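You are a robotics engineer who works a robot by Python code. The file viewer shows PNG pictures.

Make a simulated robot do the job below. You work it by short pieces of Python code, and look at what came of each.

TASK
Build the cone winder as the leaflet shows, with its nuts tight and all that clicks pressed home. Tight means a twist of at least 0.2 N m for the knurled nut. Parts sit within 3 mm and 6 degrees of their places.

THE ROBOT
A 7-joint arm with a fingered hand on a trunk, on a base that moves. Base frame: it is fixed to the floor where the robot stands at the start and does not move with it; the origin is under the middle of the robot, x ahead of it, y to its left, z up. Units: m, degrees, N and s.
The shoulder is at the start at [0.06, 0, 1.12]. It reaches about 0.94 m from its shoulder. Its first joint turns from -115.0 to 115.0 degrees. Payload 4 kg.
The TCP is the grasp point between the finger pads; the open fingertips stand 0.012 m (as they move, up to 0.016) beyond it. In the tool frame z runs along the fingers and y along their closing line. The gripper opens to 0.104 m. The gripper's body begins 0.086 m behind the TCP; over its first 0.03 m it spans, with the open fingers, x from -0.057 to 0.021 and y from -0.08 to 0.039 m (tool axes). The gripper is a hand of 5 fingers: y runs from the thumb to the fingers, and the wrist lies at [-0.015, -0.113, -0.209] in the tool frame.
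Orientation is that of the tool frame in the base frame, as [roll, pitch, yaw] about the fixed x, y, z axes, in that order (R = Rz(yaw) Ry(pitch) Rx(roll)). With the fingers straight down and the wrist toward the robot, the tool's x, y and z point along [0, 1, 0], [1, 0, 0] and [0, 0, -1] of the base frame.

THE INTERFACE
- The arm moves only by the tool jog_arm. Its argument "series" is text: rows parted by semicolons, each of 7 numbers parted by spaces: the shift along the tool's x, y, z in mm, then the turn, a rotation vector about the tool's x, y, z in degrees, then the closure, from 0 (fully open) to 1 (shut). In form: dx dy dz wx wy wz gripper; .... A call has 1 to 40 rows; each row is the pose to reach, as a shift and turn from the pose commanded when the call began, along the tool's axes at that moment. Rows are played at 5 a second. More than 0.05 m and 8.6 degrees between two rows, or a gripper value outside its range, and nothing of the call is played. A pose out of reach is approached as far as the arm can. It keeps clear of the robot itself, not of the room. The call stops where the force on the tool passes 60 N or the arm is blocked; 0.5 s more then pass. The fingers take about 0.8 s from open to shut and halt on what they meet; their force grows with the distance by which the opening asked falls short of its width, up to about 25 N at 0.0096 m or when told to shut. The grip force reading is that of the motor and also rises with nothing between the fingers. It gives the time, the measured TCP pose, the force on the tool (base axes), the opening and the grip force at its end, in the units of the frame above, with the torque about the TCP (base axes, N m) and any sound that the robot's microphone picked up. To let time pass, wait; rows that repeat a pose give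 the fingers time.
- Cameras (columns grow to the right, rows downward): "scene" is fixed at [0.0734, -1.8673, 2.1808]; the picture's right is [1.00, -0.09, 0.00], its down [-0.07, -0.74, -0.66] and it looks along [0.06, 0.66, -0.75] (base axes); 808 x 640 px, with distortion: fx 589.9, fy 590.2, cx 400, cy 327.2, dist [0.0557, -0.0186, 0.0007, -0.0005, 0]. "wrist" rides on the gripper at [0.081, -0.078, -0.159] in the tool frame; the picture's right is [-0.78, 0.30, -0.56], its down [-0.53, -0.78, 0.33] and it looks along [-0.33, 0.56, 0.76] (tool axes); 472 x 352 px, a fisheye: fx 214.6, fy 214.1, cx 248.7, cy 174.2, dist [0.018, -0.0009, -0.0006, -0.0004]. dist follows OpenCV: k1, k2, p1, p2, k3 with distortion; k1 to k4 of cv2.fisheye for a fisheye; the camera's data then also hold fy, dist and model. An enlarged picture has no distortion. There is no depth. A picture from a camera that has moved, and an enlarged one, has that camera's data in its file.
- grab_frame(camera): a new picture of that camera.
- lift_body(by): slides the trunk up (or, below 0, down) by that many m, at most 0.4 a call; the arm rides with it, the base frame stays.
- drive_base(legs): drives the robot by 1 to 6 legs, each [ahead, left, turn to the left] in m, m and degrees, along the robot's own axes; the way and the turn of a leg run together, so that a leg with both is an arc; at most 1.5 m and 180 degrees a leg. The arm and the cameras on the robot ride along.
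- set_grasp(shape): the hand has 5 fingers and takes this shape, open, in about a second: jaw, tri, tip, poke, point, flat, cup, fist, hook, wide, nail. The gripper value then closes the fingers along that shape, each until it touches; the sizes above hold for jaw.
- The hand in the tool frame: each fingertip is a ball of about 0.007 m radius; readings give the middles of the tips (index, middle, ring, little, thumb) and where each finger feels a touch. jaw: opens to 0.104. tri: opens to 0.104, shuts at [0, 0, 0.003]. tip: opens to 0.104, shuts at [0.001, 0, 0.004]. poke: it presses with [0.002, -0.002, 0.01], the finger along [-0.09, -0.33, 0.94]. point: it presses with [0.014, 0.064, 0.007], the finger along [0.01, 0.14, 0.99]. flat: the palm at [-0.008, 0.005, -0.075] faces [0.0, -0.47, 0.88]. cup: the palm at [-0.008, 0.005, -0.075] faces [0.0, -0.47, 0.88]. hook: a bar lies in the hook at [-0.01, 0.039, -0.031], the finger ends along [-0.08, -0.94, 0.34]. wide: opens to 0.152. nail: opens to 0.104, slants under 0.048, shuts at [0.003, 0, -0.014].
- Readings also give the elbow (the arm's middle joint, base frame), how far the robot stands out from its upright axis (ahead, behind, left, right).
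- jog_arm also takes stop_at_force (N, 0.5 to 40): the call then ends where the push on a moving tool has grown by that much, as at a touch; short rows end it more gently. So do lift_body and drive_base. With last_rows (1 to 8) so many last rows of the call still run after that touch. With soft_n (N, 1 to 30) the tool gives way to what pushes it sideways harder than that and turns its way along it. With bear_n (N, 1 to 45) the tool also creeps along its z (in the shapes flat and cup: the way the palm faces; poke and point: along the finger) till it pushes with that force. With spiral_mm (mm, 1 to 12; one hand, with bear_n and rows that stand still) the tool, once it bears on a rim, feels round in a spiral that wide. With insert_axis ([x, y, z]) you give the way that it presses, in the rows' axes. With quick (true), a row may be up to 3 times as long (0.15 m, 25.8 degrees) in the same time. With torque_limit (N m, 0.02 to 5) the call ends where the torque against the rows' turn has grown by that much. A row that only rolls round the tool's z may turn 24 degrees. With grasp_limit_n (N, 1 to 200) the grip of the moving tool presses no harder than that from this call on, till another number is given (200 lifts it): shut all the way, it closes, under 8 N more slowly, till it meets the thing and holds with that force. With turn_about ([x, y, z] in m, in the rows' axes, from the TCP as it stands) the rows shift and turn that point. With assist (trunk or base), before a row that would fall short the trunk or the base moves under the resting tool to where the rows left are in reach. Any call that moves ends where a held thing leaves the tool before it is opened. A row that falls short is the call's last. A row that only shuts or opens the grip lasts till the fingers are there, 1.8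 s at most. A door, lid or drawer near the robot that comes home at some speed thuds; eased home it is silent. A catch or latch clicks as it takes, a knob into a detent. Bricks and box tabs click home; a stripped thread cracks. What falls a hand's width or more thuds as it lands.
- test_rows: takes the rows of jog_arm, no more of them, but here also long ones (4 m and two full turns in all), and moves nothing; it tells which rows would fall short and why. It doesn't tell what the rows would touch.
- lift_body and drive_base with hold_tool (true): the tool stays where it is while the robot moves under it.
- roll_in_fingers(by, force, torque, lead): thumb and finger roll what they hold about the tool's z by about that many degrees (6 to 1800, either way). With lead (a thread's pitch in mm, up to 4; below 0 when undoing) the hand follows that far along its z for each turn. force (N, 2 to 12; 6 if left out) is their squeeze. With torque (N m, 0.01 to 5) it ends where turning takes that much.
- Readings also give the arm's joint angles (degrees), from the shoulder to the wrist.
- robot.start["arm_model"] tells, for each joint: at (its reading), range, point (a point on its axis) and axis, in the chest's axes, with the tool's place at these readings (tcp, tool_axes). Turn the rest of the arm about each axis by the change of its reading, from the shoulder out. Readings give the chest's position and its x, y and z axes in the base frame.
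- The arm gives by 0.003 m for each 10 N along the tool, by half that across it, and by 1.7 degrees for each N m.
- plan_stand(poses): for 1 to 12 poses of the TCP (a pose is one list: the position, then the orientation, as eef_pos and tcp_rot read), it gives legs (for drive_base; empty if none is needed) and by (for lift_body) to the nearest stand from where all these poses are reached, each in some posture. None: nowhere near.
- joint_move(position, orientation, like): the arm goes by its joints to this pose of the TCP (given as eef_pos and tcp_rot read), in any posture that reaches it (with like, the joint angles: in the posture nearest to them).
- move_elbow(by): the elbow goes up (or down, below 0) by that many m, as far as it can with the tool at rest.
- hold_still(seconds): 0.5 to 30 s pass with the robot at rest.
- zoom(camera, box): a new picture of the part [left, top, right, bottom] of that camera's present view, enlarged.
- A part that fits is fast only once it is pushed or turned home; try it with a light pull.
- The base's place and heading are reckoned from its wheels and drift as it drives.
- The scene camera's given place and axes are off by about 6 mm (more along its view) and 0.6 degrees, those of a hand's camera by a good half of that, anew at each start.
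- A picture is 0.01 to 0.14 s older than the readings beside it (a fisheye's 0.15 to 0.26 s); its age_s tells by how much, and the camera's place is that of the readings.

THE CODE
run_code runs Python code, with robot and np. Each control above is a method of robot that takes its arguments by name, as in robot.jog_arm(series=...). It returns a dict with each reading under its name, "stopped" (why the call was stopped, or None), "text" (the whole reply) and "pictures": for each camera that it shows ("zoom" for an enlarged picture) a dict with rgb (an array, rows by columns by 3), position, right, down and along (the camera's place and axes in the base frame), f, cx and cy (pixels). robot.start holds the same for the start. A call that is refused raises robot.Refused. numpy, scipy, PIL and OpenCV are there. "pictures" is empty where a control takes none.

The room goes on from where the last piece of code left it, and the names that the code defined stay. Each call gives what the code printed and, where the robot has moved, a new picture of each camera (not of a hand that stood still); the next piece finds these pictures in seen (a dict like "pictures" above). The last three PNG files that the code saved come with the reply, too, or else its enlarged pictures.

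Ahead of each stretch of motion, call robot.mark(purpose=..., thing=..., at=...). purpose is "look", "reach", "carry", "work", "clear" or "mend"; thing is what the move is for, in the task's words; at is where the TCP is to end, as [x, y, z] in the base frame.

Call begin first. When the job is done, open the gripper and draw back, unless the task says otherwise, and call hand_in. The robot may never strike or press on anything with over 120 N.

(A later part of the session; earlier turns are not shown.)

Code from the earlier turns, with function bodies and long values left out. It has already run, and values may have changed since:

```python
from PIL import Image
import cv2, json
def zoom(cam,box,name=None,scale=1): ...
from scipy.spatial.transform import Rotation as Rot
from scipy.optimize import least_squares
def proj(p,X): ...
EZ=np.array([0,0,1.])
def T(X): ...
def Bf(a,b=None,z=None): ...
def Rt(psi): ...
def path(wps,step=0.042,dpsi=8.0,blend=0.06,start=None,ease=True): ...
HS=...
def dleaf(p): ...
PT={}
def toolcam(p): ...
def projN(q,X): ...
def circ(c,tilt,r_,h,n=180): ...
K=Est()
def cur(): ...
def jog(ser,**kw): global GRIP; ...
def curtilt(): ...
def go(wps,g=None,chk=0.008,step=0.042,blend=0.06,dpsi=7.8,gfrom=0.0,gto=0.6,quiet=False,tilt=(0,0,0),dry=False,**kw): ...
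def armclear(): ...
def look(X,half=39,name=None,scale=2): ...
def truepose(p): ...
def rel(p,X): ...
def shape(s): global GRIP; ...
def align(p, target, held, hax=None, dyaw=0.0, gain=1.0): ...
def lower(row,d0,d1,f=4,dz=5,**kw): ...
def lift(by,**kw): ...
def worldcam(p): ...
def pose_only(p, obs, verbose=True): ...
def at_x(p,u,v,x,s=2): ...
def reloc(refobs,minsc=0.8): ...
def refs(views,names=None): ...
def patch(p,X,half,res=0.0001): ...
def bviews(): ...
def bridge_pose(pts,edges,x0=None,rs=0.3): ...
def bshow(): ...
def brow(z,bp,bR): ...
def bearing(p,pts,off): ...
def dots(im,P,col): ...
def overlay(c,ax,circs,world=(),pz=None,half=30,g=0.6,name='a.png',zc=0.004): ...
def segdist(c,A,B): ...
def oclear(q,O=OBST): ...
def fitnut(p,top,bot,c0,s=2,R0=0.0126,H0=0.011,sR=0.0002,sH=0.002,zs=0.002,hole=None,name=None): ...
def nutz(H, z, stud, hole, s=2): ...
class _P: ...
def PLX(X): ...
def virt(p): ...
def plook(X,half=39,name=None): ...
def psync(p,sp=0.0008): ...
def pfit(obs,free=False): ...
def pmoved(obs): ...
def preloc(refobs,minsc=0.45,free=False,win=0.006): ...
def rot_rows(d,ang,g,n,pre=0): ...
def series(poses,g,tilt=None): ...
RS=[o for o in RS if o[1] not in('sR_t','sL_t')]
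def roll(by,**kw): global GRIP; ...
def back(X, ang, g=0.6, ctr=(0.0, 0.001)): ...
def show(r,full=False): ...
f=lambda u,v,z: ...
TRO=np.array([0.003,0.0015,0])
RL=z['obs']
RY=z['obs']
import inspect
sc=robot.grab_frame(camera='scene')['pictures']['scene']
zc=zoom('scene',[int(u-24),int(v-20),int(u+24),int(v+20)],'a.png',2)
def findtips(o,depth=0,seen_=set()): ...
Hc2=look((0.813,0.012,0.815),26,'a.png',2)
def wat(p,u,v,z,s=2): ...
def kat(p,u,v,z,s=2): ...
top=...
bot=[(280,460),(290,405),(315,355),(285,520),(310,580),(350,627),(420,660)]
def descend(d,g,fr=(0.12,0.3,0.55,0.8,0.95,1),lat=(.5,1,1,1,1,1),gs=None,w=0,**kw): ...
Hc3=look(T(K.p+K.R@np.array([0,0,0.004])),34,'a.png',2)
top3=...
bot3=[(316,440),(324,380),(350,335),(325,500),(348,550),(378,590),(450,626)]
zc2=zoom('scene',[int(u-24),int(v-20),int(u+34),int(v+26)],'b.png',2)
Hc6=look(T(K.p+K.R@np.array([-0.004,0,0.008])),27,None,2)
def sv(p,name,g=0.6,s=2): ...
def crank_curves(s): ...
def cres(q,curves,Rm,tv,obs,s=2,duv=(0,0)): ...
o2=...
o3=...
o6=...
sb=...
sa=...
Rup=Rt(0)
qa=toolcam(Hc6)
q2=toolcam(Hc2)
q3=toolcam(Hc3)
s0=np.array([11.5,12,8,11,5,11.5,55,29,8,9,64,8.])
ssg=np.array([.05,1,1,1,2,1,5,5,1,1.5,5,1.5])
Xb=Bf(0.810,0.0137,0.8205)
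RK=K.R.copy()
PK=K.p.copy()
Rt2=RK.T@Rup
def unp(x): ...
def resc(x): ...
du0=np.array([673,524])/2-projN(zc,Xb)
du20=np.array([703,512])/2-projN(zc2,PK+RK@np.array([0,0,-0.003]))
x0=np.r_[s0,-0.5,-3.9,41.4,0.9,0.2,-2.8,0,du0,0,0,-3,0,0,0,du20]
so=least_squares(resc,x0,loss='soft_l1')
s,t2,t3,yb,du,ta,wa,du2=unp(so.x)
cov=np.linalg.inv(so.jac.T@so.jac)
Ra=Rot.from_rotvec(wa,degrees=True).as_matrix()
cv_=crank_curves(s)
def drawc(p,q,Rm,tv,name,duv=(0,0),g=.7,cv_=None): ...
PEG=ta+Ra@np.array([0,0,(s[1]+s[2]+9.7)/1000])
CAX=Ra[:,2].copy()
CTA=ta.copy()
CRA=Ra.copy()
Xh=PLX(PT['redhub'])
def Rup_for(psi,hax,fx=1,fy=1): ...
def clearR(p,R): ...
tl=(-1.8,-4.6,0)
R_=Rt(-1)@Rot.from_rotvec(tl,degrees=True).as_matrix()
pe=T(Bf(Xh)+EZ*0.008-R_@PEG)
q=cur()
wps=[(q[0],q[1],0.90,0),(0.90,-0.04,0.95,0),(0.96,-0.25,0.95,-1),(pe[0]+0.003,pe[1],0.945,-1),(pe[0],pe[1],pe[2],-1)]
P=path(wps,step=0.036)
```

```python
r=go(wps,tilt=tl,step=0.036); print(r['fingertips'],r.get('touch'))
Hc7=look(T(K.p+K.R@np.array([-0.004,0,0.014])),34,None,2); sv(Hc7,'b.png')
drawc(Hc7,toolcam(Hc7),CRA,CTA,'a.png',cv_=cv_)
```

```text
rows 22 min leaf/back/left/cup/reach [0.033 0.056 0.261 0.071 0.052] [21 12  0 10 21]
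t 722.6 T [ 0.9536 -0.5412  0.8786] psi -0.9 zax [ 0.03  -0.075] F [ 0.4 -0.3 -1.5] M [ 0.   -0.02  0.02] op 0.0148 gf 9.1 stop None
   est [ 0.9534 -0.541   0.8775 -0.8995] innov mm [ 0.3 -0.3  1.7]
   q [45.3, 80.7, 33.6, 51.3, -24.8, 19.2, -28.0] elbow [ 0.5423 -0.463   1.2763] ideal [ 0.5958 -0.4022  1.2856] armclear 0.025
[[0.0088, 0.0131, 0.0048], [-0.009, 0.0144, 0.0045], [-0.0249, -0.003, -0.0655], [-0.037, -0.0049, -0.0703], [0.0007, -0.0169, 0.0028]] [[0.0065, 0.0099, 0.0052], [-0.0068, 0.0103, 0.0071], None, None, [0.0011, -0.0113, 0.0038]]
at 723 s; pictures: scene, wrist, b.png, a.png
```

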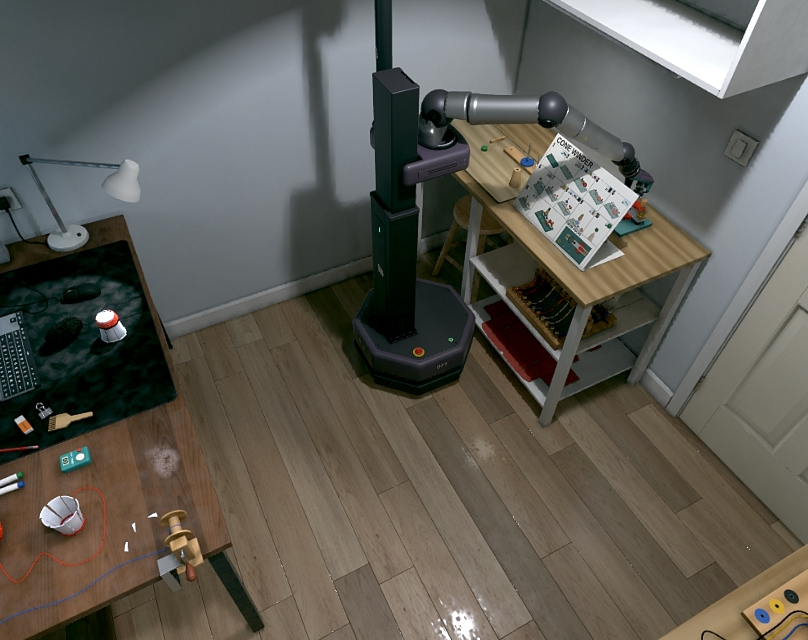

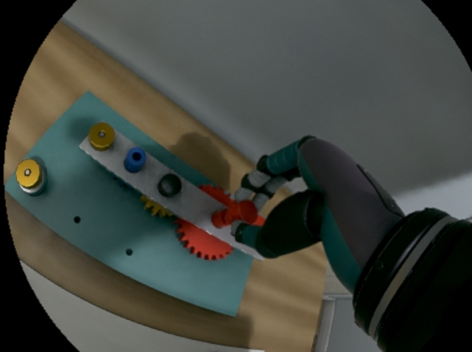

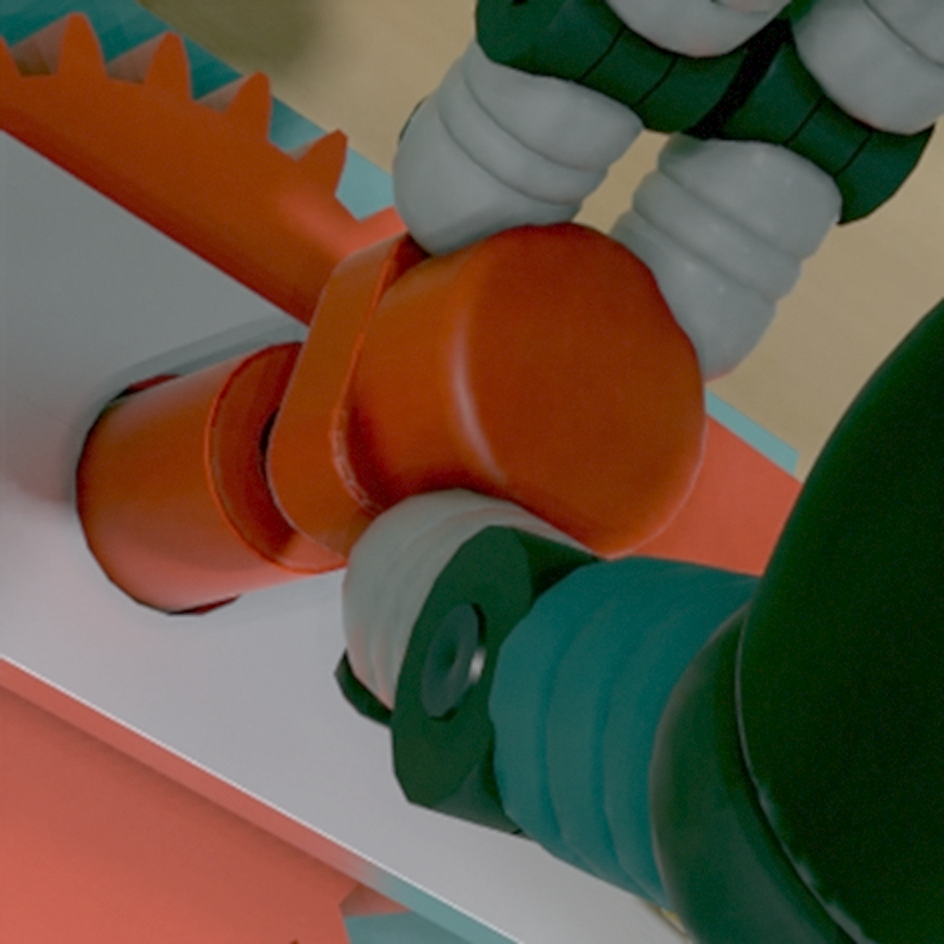

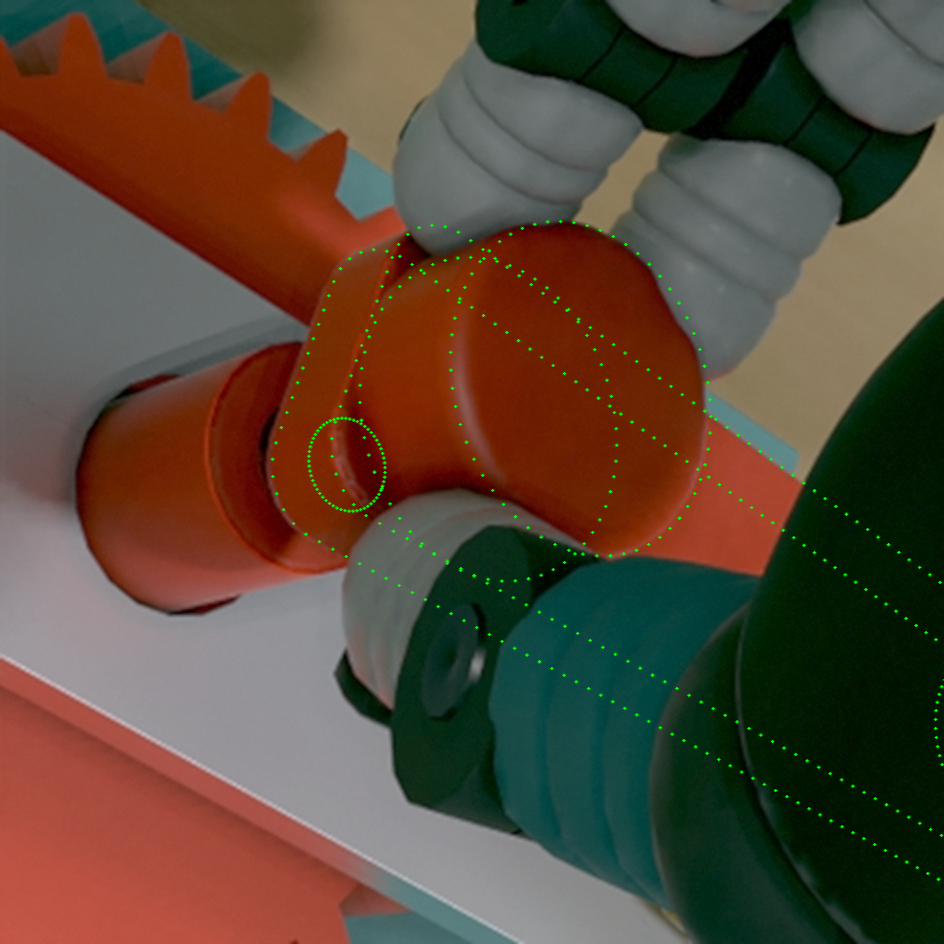

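```python
print([o[1] for o in RY],[o[1] for o in RS],[o[1] for o in RL])
z=preloc([o for o in RY]+[o for o in RS if o[1]=='cFR'],free=True)
RC=z['obs']
print('hub in tool',rel(z,PT['redhub'])*1000,'PEG',PEG*1000)
im=cv2.resize((255*(Hc7['rgb']/255.)**0.6).astype(np.uint8),None,fx=2,fy=2,interpolation=cv2.INTER_CUBIC); q_=toolcam(Hc7); t_,R_=truepose(z); vz=R_.T@(-EZ)
for r_,h in [(0.009,0),(0.0045,0),(0.009,0.02)]: dots(im,projN(q_,circ(rel(z,PT['redhub']),(-vz[1],vz[0]),r_,h,60)),(0,255,0))
Image.fromarray(im).save('a.png'); print(vz)
u,v=proj(sc,K.p+np.array([0,0,-0.02]))
zc4=zoom('scene',[int(u-30),int(v-30),int(u+30),int(v+20)],'b.png',1.5)
```

```text
['cBL', 'sL_t', 'h1', 'h2', 'ten_t'] ['cBR', 'yel_t', 'h2', 'h1', 'cFR'] ['cBL', 'cFL', 'ten_t', 'h1', 'h2']
   pose E mm [-1.7 -1.2 -2. ] deg [-0.01 -0.   -0.12] {'cBL': 0.12, 'sL_t': 0.1, 'h1': 0.14, 'h2': 0.04, 'ten_t': 0.12, 'cFR': 0.09}
   plate moved mm [-0.6 -2.3  0. ] deg -0.44
   pose E mm [-0. -0. -2.] deg [-0.01 -0.   -0.  ] {'cBL': 0.12, 'sL_t': 0.1, 'h1': 0.14, 'h2': 0.04, 'ten_t': 0.12, 'cFR': 0.09}
hub in tool [ 3.3422 -0.7751 30.7361] PEG [ 2.2475 -2.189  24.452 ]
[ 0.0744 -0.0314  0.9967]
at 723 s; pictures: a.png, b.png
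```

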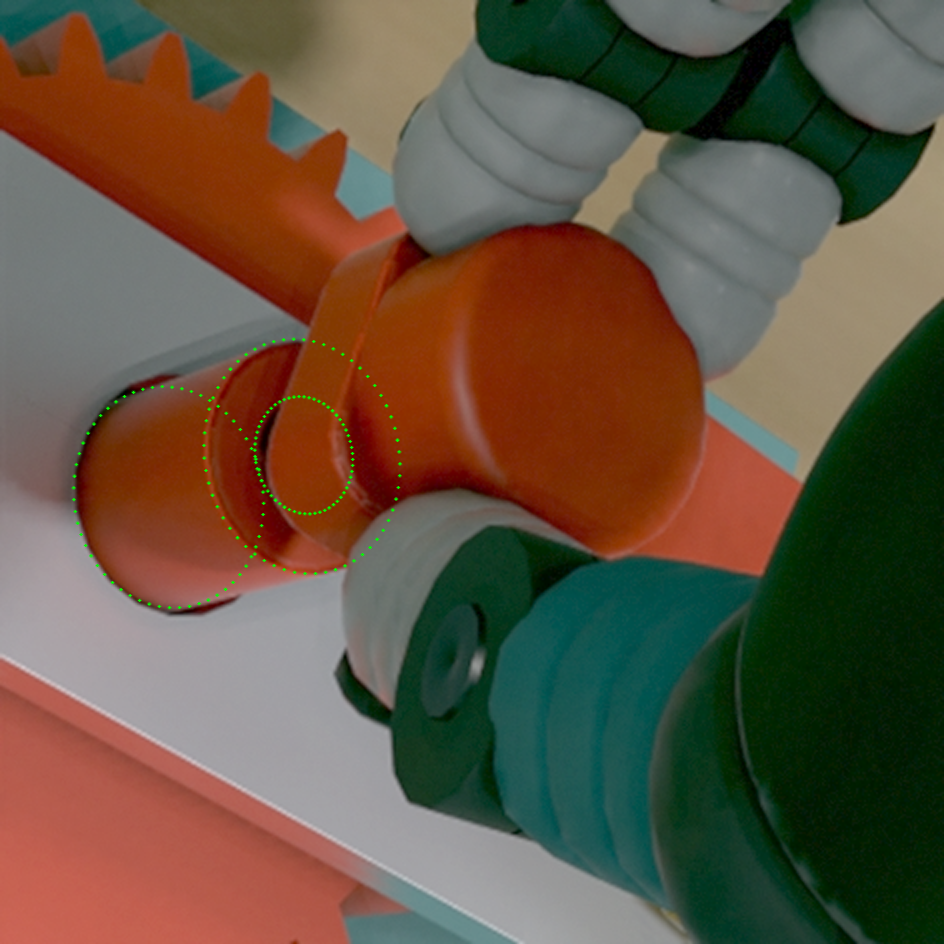

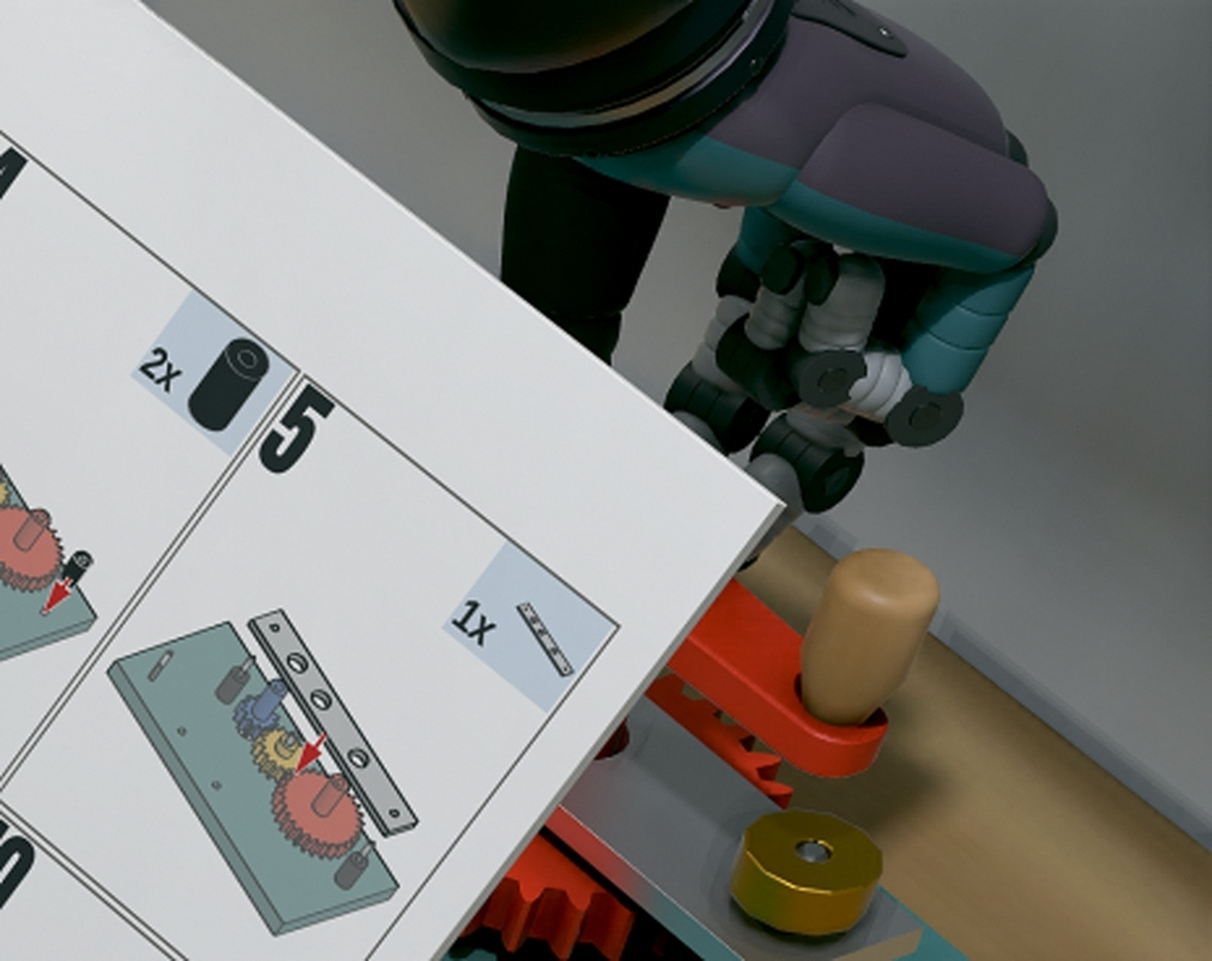

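```python
row=align(z,PT['redhub'],PEG)
r=jog(row(-3.5)+';'+row(-2.0))
z=preloc(RC); row=align(z,PT['redhub'],PEG)
Hc8=look(T(K.p+K.R@np.array([-0.004,0,0.014])),34,None,2)
def hubover(H,z,name,hub='redhub'):
    im=cv2.imread(name)[:,:,::-1].copy(); q_=toolcam(H); t_,R_=truepose(z); vz=R_.T@(-EZ)
    for r_,h in [(0.009,0),(0.0045,0)]: dots(im,projN(q_,circ(rel(z,PT[hub]),(-vz[1],vz[0]),r_,h,60)),(0,255,255))
    Image.fromarray(im).save(name)
drawc(Hc8,toolcam(Hc8),CRA,CTA,'a.png',cv_=cv_); hubover(Hc8,z,'a.png')
```

```text
gap 6.3 row at entry 1.09 1.41 6.28 0.00 0.00 0.00 1.0000
t 723.4 T [ 0.9564 -0.5411  0.8731] psi -0.9 zax [ 0.03  -0.075] F [ 0.2 -0.4 -0.4] M [ 0.    0.01 -0.02] op 0.0139 gf 9.0 stop None
   est [ 0.9552 -0.5399  0.8712 -0.7432] innov mm [ 1.4 -1.3  2.2]
   pose E mm [-0.9  1.4 -0. ] deg [-0.03  0.02  0.05] {'cBL': 0.14, 'sL_t': 0.18, 'h1': 0.16, 'h2': 0.07, 'ten_t': 0.09, 'cFR': 0.07}
gap 3.4 row at entry 0.08 -0.87 3.39 0.00 0.00 0.00 1.0000
at 723 s; pictures: scene, wrist, a.png
```

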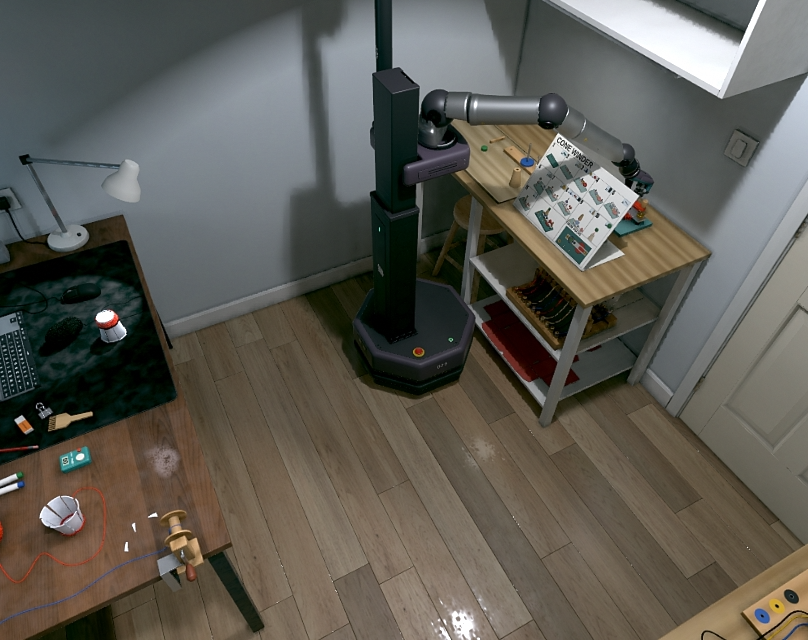

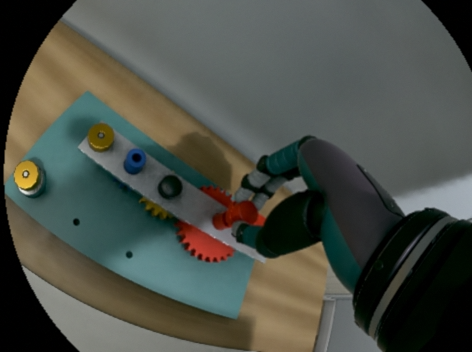

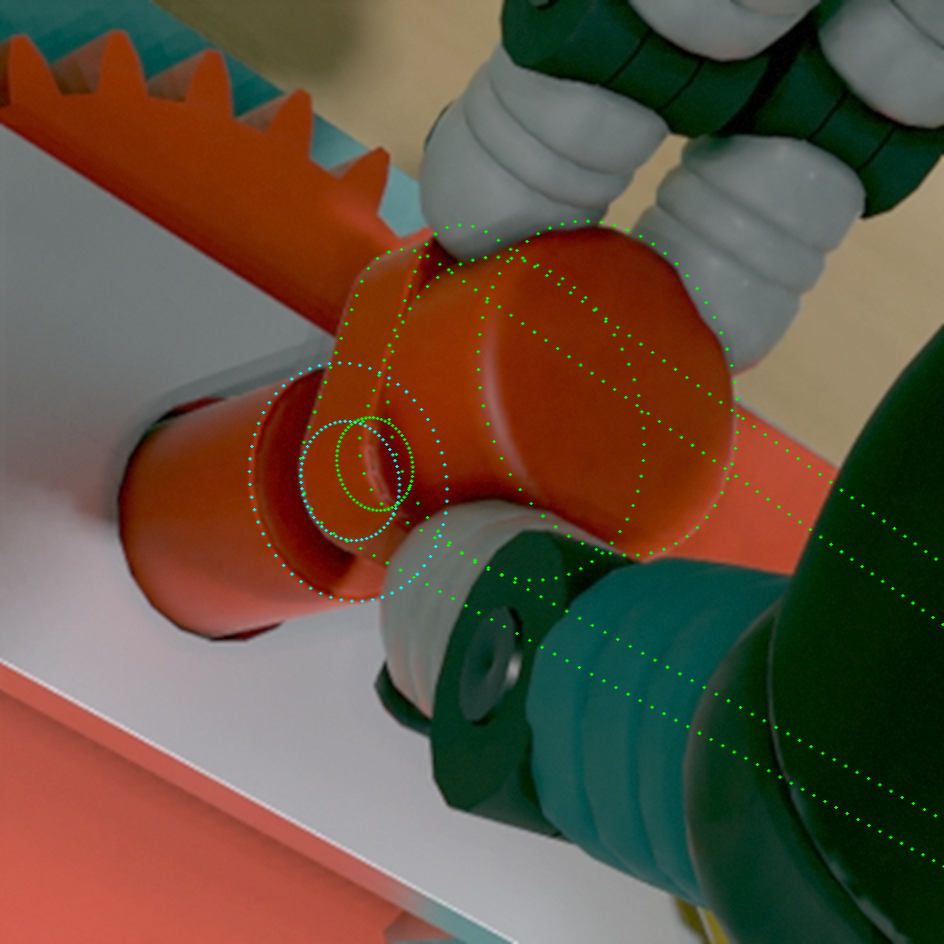

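```python
row=align(z,PT['redhub'],PEG+np.array([0.0001,-0.0003,0]))
r=lower(row,-1.5,11.5,f=6,dz=3.3); print(r['fingertips'],r.get('touch'))
z=preloc(RC); row=align(z,PT['redhub'],PEG)
Hc9=look(T(K.p+K.R@np.array([-0.004,0,0.014])),34,None,2)
drawc(Hc9,toolcam(Hc9),CRA,CTA,'a.png',cv_=cv_); hubover(Hc9,z,'a.png')
```

```text
gap 3.4 row at entry -0.02 -0.57 3.39 0.00 0.00 0.00 1.0000
t 724.7 T [ 0.9565 -0.5418  0.8725] psi -0.9 zax [ 0.03  -0.075] F [-0.8 -0.4  0.6] M [-0.01  0.04  0.02] op 0.0151 gf 8.9 stop stopped in row 4: the force on the tool changed by as much as was asked; the commanded pose now lies on the row's line, as far along as the tool got
   EXTRA {'stopped in row 4': "the force on the tool changed by as much as was asked; the commanded pose now lies on the row's line, as far along as the tool got"}
   est [ 0.9555 -0.5402  0.8723 -0.8265] innov mm [ 1.2 -1.9 15.1]
[[0.0087, 0.0135, 0.0041], [-0.0092, 0.0138, 0.0027], [-0.0249, -0.003, -0.0655], [-0.037, -0.0049, -0.0703], [-0.0004, -0.0162, 0.0032]] [[0.0069, 0.0098, 0.0052], [-0.007, 0.0103, 0.0079], None, None, [0.0001, -0.011, 0.0041]]
   pose E mm [-0.5  0.5 -1.1] deg [-0.02  0.01  0.06] {'cBL': 0.13, 'sL_t': 0.13, 'h1': 0.17, 'h2': 0.08, 'ten_t': 0.21, 'cFR': 0.03}
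gap 1.9 row at entry 0.04 -2.07 1.82 0.00 0.00 0.00 1.0000
at 725 s; pictures: scene, wrist, a.png
```

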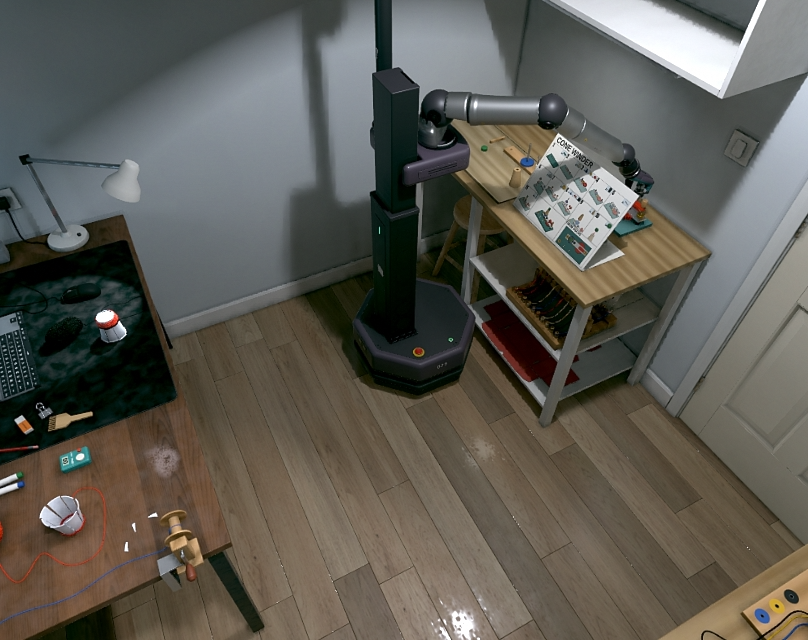

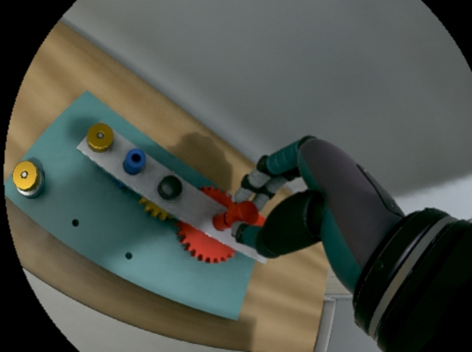

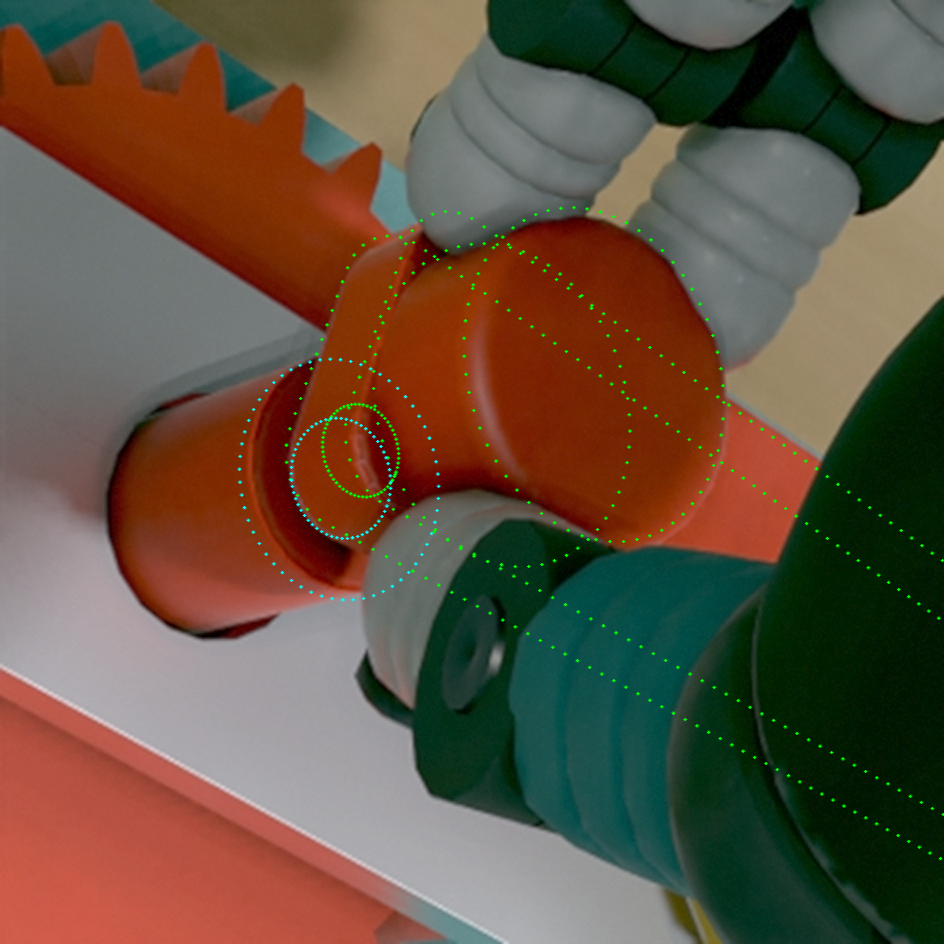

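```python
PEG2=PEG+np.array([-0.0007,0.0002,0.0008])
row=align(z,PT['redhub'],PEG2)
r=jog(row(-row.gap)+';'+row(-row.gap+0.5)); print(r['fingertips'],r.get('touch'))
z=preloc(RC); row=align(z,PT['redhub'],PEG2)
Hc9=look(T(K.p+K.R@np.array([-0.004,0,0.014])),34,None,2)
drawc(Hc9,toolcam(Hc9),CRA,CTA,'a.png',cv_=cv_); hubover(Hc9,z,'a.png')
```

```text
gap 1.1 row at entry 0.74 -2.27 1.02 0.00 0.00 0.00 1.0000
t 725.5 T [ 0.9535 -0.5414  0.87  ] psi -0.9 zax [ 0.03  -0.075] F [-0.2 -0.1 -0.4] M [-0.05 -0.    0.02] op 0.0153 gf 8.7 stop None
   est [ 0.9546 -0.5393  0.8703 -0.7579] innov mm [-1.3 -2.4 -0.3]
[[0.0087, 0.0135, 0.0041], [-0.0092, 0.0138, 0.0027], [-0.0249, -0.003, -0.0655], [-0.037, -0.0049, -0.0703], [-0.0004, -0.0162, 0.0032]] [[0.0077, 0.0101, 0.0055], [-0.0049, 0.0112, 0.0077], None, None, [-0.0005, -0.0106, 0.0044]]
   pose E mm [-1.1 -0.  -0.2] deg [-0.03  0.02 -0.05] {'cBL': 0.15, 'sL_t': 0.1, 'h1': 0.11, 'h2': 0.05, 'ten_t': 0.18, 'cFR': 0.11}
gap -0.3 row at entry 0.54 1.58 -0.27 0.00 0.00 0.00 1.0000
at 726 s; pictures: scene, wrist, a.png
```

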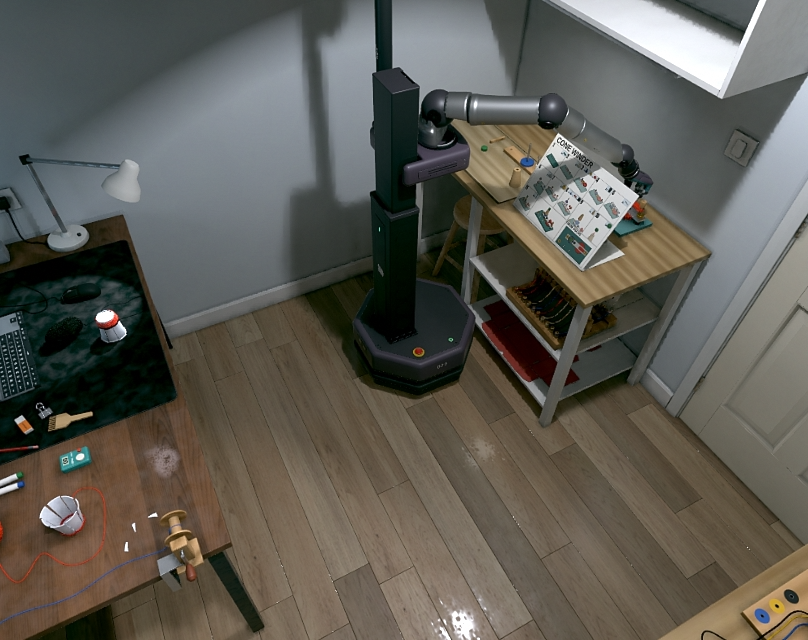

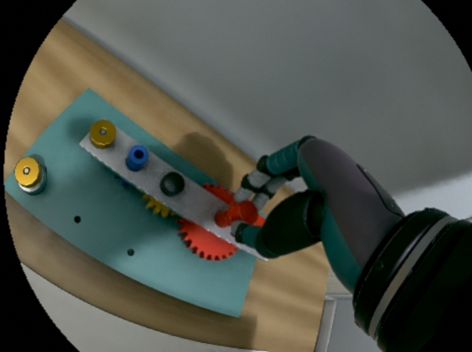

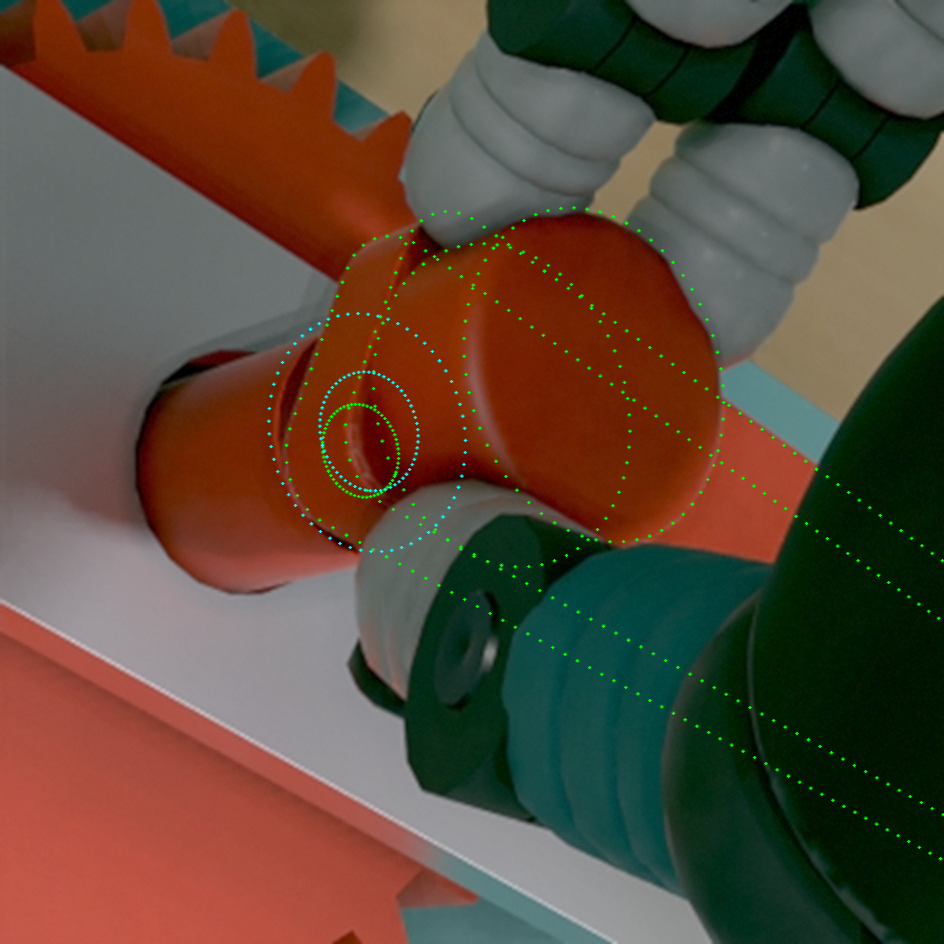

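```python
robot.mark(purpose='work',thing='crank',at=(K.p-EZ*0.01).tolist())
vz=truepose(z)[1].T@(-EZ)
r=jog('; '.join('%.2f %.2f %.2f 0 0 0 1'%tuple(vz*d+np.array([0.5,0.2,0])) for d in (2.5,5,7.5,10,12.5)),stop_at_force=8); print(r['fingertips'],r.get('touch'))
z=preloc(RC); row=align(z,PT['redhub'],PEG2)
Hc9=look(T(K.p+K.R@np.array([-0.004,0,0.014])),34,None,2)
drawc(Hc9,toolcam(Hc9),CRA,CTA,'a.png',cv_=cv_); hubover(Hc9,z,'a.png')
```

```text
t 726.9 T [ 0.9532 -0.5403  0.8643] psi -1.0 zax [ 0.033 -0.077] F [-0.7 -0.2  7.6] M [ 0.01 -0.08  0.  ] op 0.016 gf 8.8 stop None
   EXTRA {'heard': 'snap'}
   est [ 0.9534 -0.5392  0.8578 -0.7869] innov mm [-0.2 -1.2  7.5]
[[0.0087, 0.0135, 0.0041], [-0.0092, 0.0138, 0.0027], [-0.0249, -0.003, -0.0655], [-0.037, -0.0049, -0.0703], [0.0006, -0.0171, 0.0028]] [[0.0067, 0.0098, 0.0047], [-0.0054, 0.011, 0.0074], None, None, [-0.0003, -0.0116, 0.0034]]
   pose E mm [-0.7  2.   0.3] deg [0.02 0.   0.05] {'cBL': 0.18, 'sL_t': 0.06, 'h1': 0.14, 'h2': 0.14, 'ten_t': 0.15, 'cFR': 0.11}
gap -7.7 row at entry -1.08 1.68 -7.58 0.00 0.00 0.00 1.0000
at 727 s; pictures: scene, wrist, a.png
```

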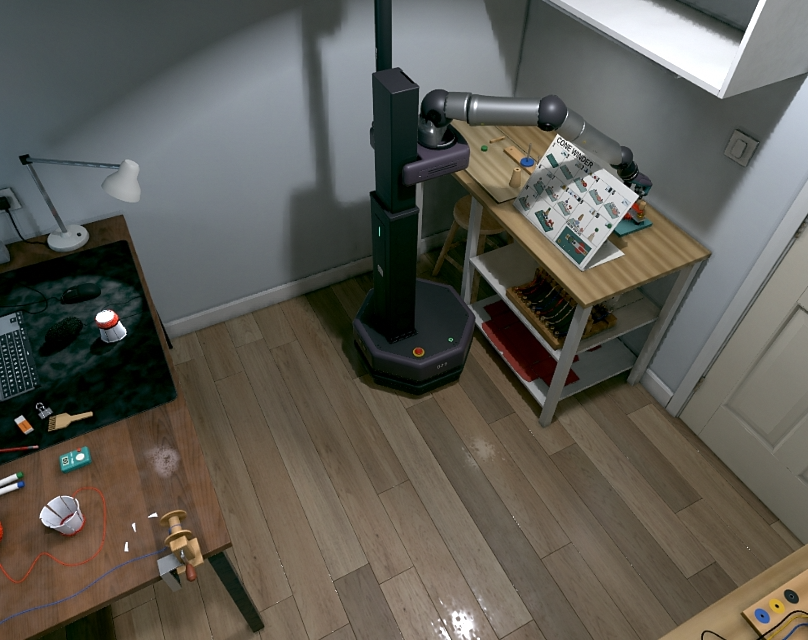

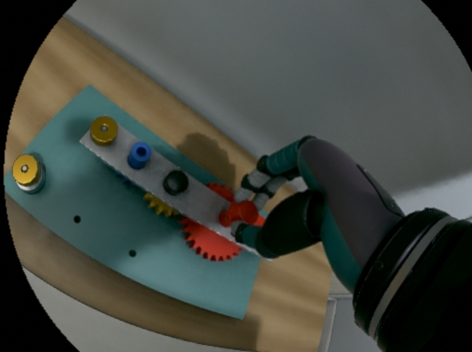

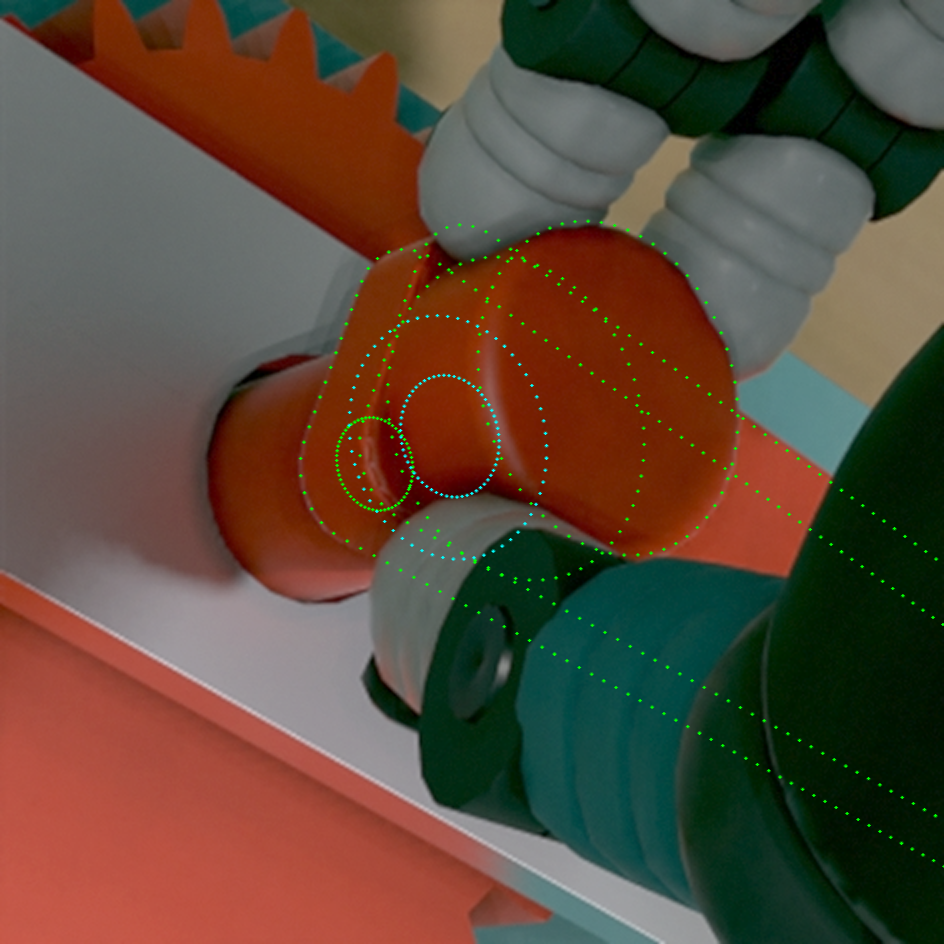

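```python
q=cur(); robot.mark(purpose='clear',thing='crank',at=Bf(q[0],q[1],q[2]+0.07).tolist())
r=jog('0 0 -3 0 0 0 1; 0 0 -4.5 0 0 0 0.62; 0 0 -4.5 0 0 0 0.62'); print(r['fingertips'],r.get('touch'))
Xs=PT['spindle']+TRO; print(Xs)
robot.mark(purpose='reach',thing='platter with spindle',at=Bf(Xs[0],Xs[1],Xs[2]-0.015).tolist())
q=cur(); wps=[(q[0]+0.002,q[1],0.96,-1),(0.93,-0.25,0.985,0),(Xs[0],Xs[1],0.975,0),(Xs[0],Xs[1],0.915,0)]
r=go(wps,g=0.62,blend=0.05)
r=shape('tip')
Hp=look((Xs[0],Xs[1],0.845),60,'a.png',2)
u,v=proj(sc,Bf(0.952,-0.58,0.85))
zc5=zoom('scene',[int(u-25),int(v-20),int(u+25),int(v+20)],'b.png',1.5)
```

```text
t 728.0 T [ 0.9518 -0.5398  0.8624] psi -0.8 zax [ 0.03  -0.075] F [ 0.1  0.1 -0.2] M [ 0.02 -0.01 -0.01] op 0.0383 gf 0.1 stop None
   est [ 0.9529 -0.5383  0.8659 -0.8015] innov mm [-1.3 -1.7 -4. ]
[[0.0089, 0.028, 0.0037], [-0.0091, 0.026, 0.0039], [-0.0255, -0.0064, -0.0591], [-0.0361, -0.0087, -0.0646], [0.0001, -0.0281, 0.003]] None
[ 0.8148 -0.0992  0.8887]
rows 17 min leaf/back/left/cup/reach [0.039 0.061 0.375 0.067 0.056] [ 0  1 15  8  0]
t 732.8 T [ 0.815  -0.0995  0.91  ] psi -0.1 zax [-0.005 -0.002] F [-0.1 -1.4  0.7] M [-0.    0.02 -0.02] op 0.0398 gf 0.1 stop None
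   est [ 0.8149 -0.0993  0.9136 -0.0399] innov mm [ 0.2 -0.4 -5. ]
   q [-28.1, 51.9, -16.6, 105.5, -0.8, -11.0, 22.7] elbow [ 0.5448 -0.0873  1.4344] ideal [ 0.5643 -0.1498  1.4425] armclear 0.162
t 733.7 T [ 0.8157 -0.101   0.9101] psi -0.1 zax [-0.005 -0.002] F [-0.2 -0.8 -0.6] M [-0.03 -0.01  0.02] op 0.0964 gf 0.1 stop None
[[-0.0003, 0.0572, 0.0028], [-0.0077, -0.0037, -0.0453], [-0.0247, -0.007, -0.0548], [-0.0376, -0.008, -0.0622], [0.0, -0.0574, 0.0023]]
at 735 s; pictures: scene, wrist, a.png, b.png
```

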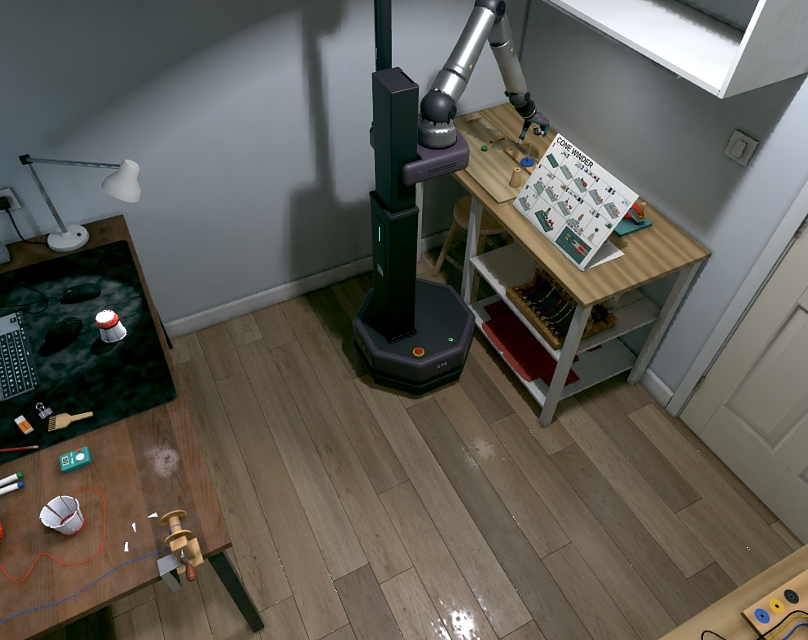

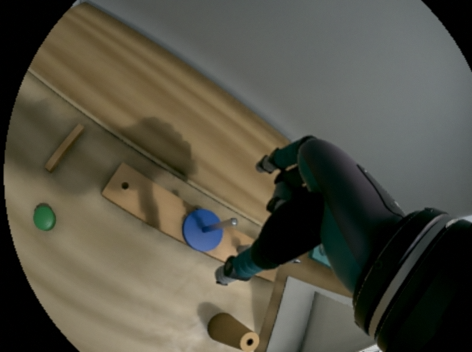

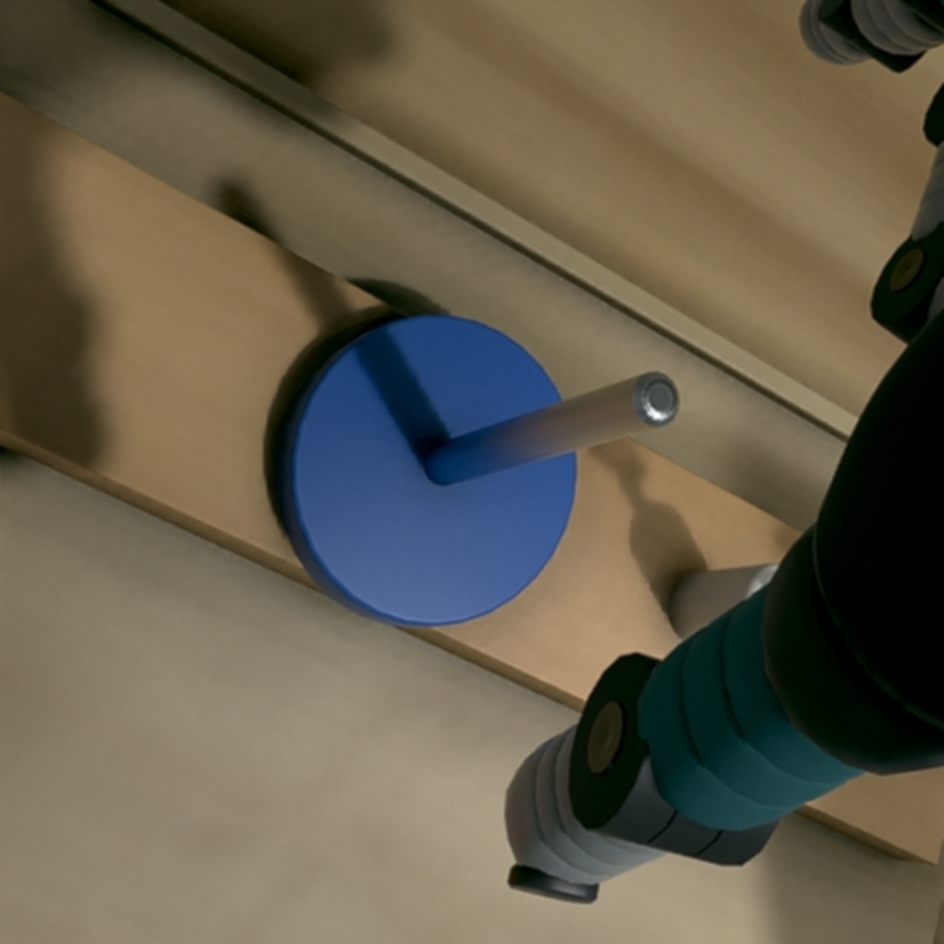

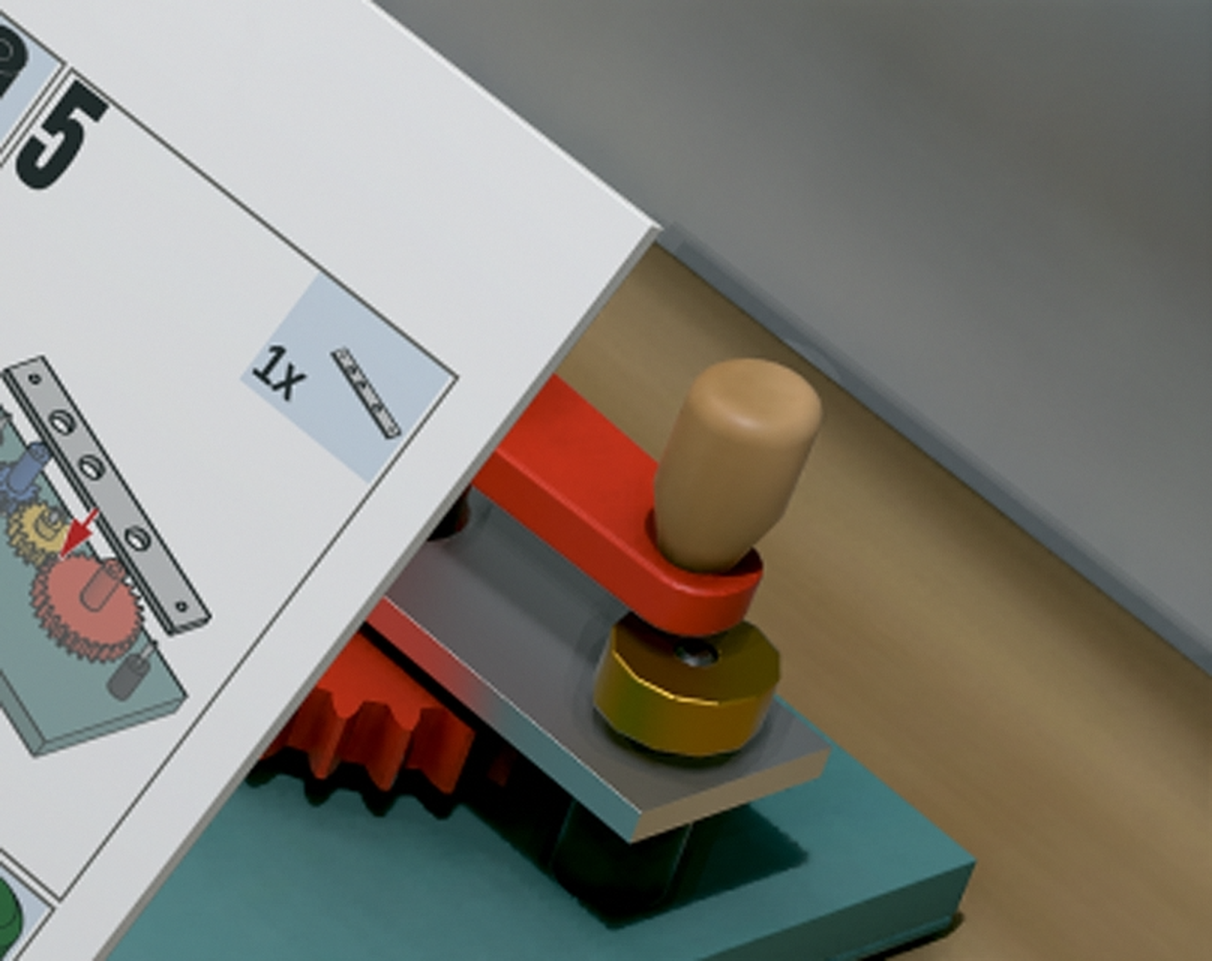

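```python
Hp1=look((Xs[0],Xs[1],0.84),36,None,2); sv(Hp1,'a.png',0.8)
print(cur(), T(Hp1['tcp']))
```

```text
[ 0.8153 -0.0993  0.9125 -0.0464] [ 0.817  -0.0996  0.9086]
at 737 s; pictures: a.png
```

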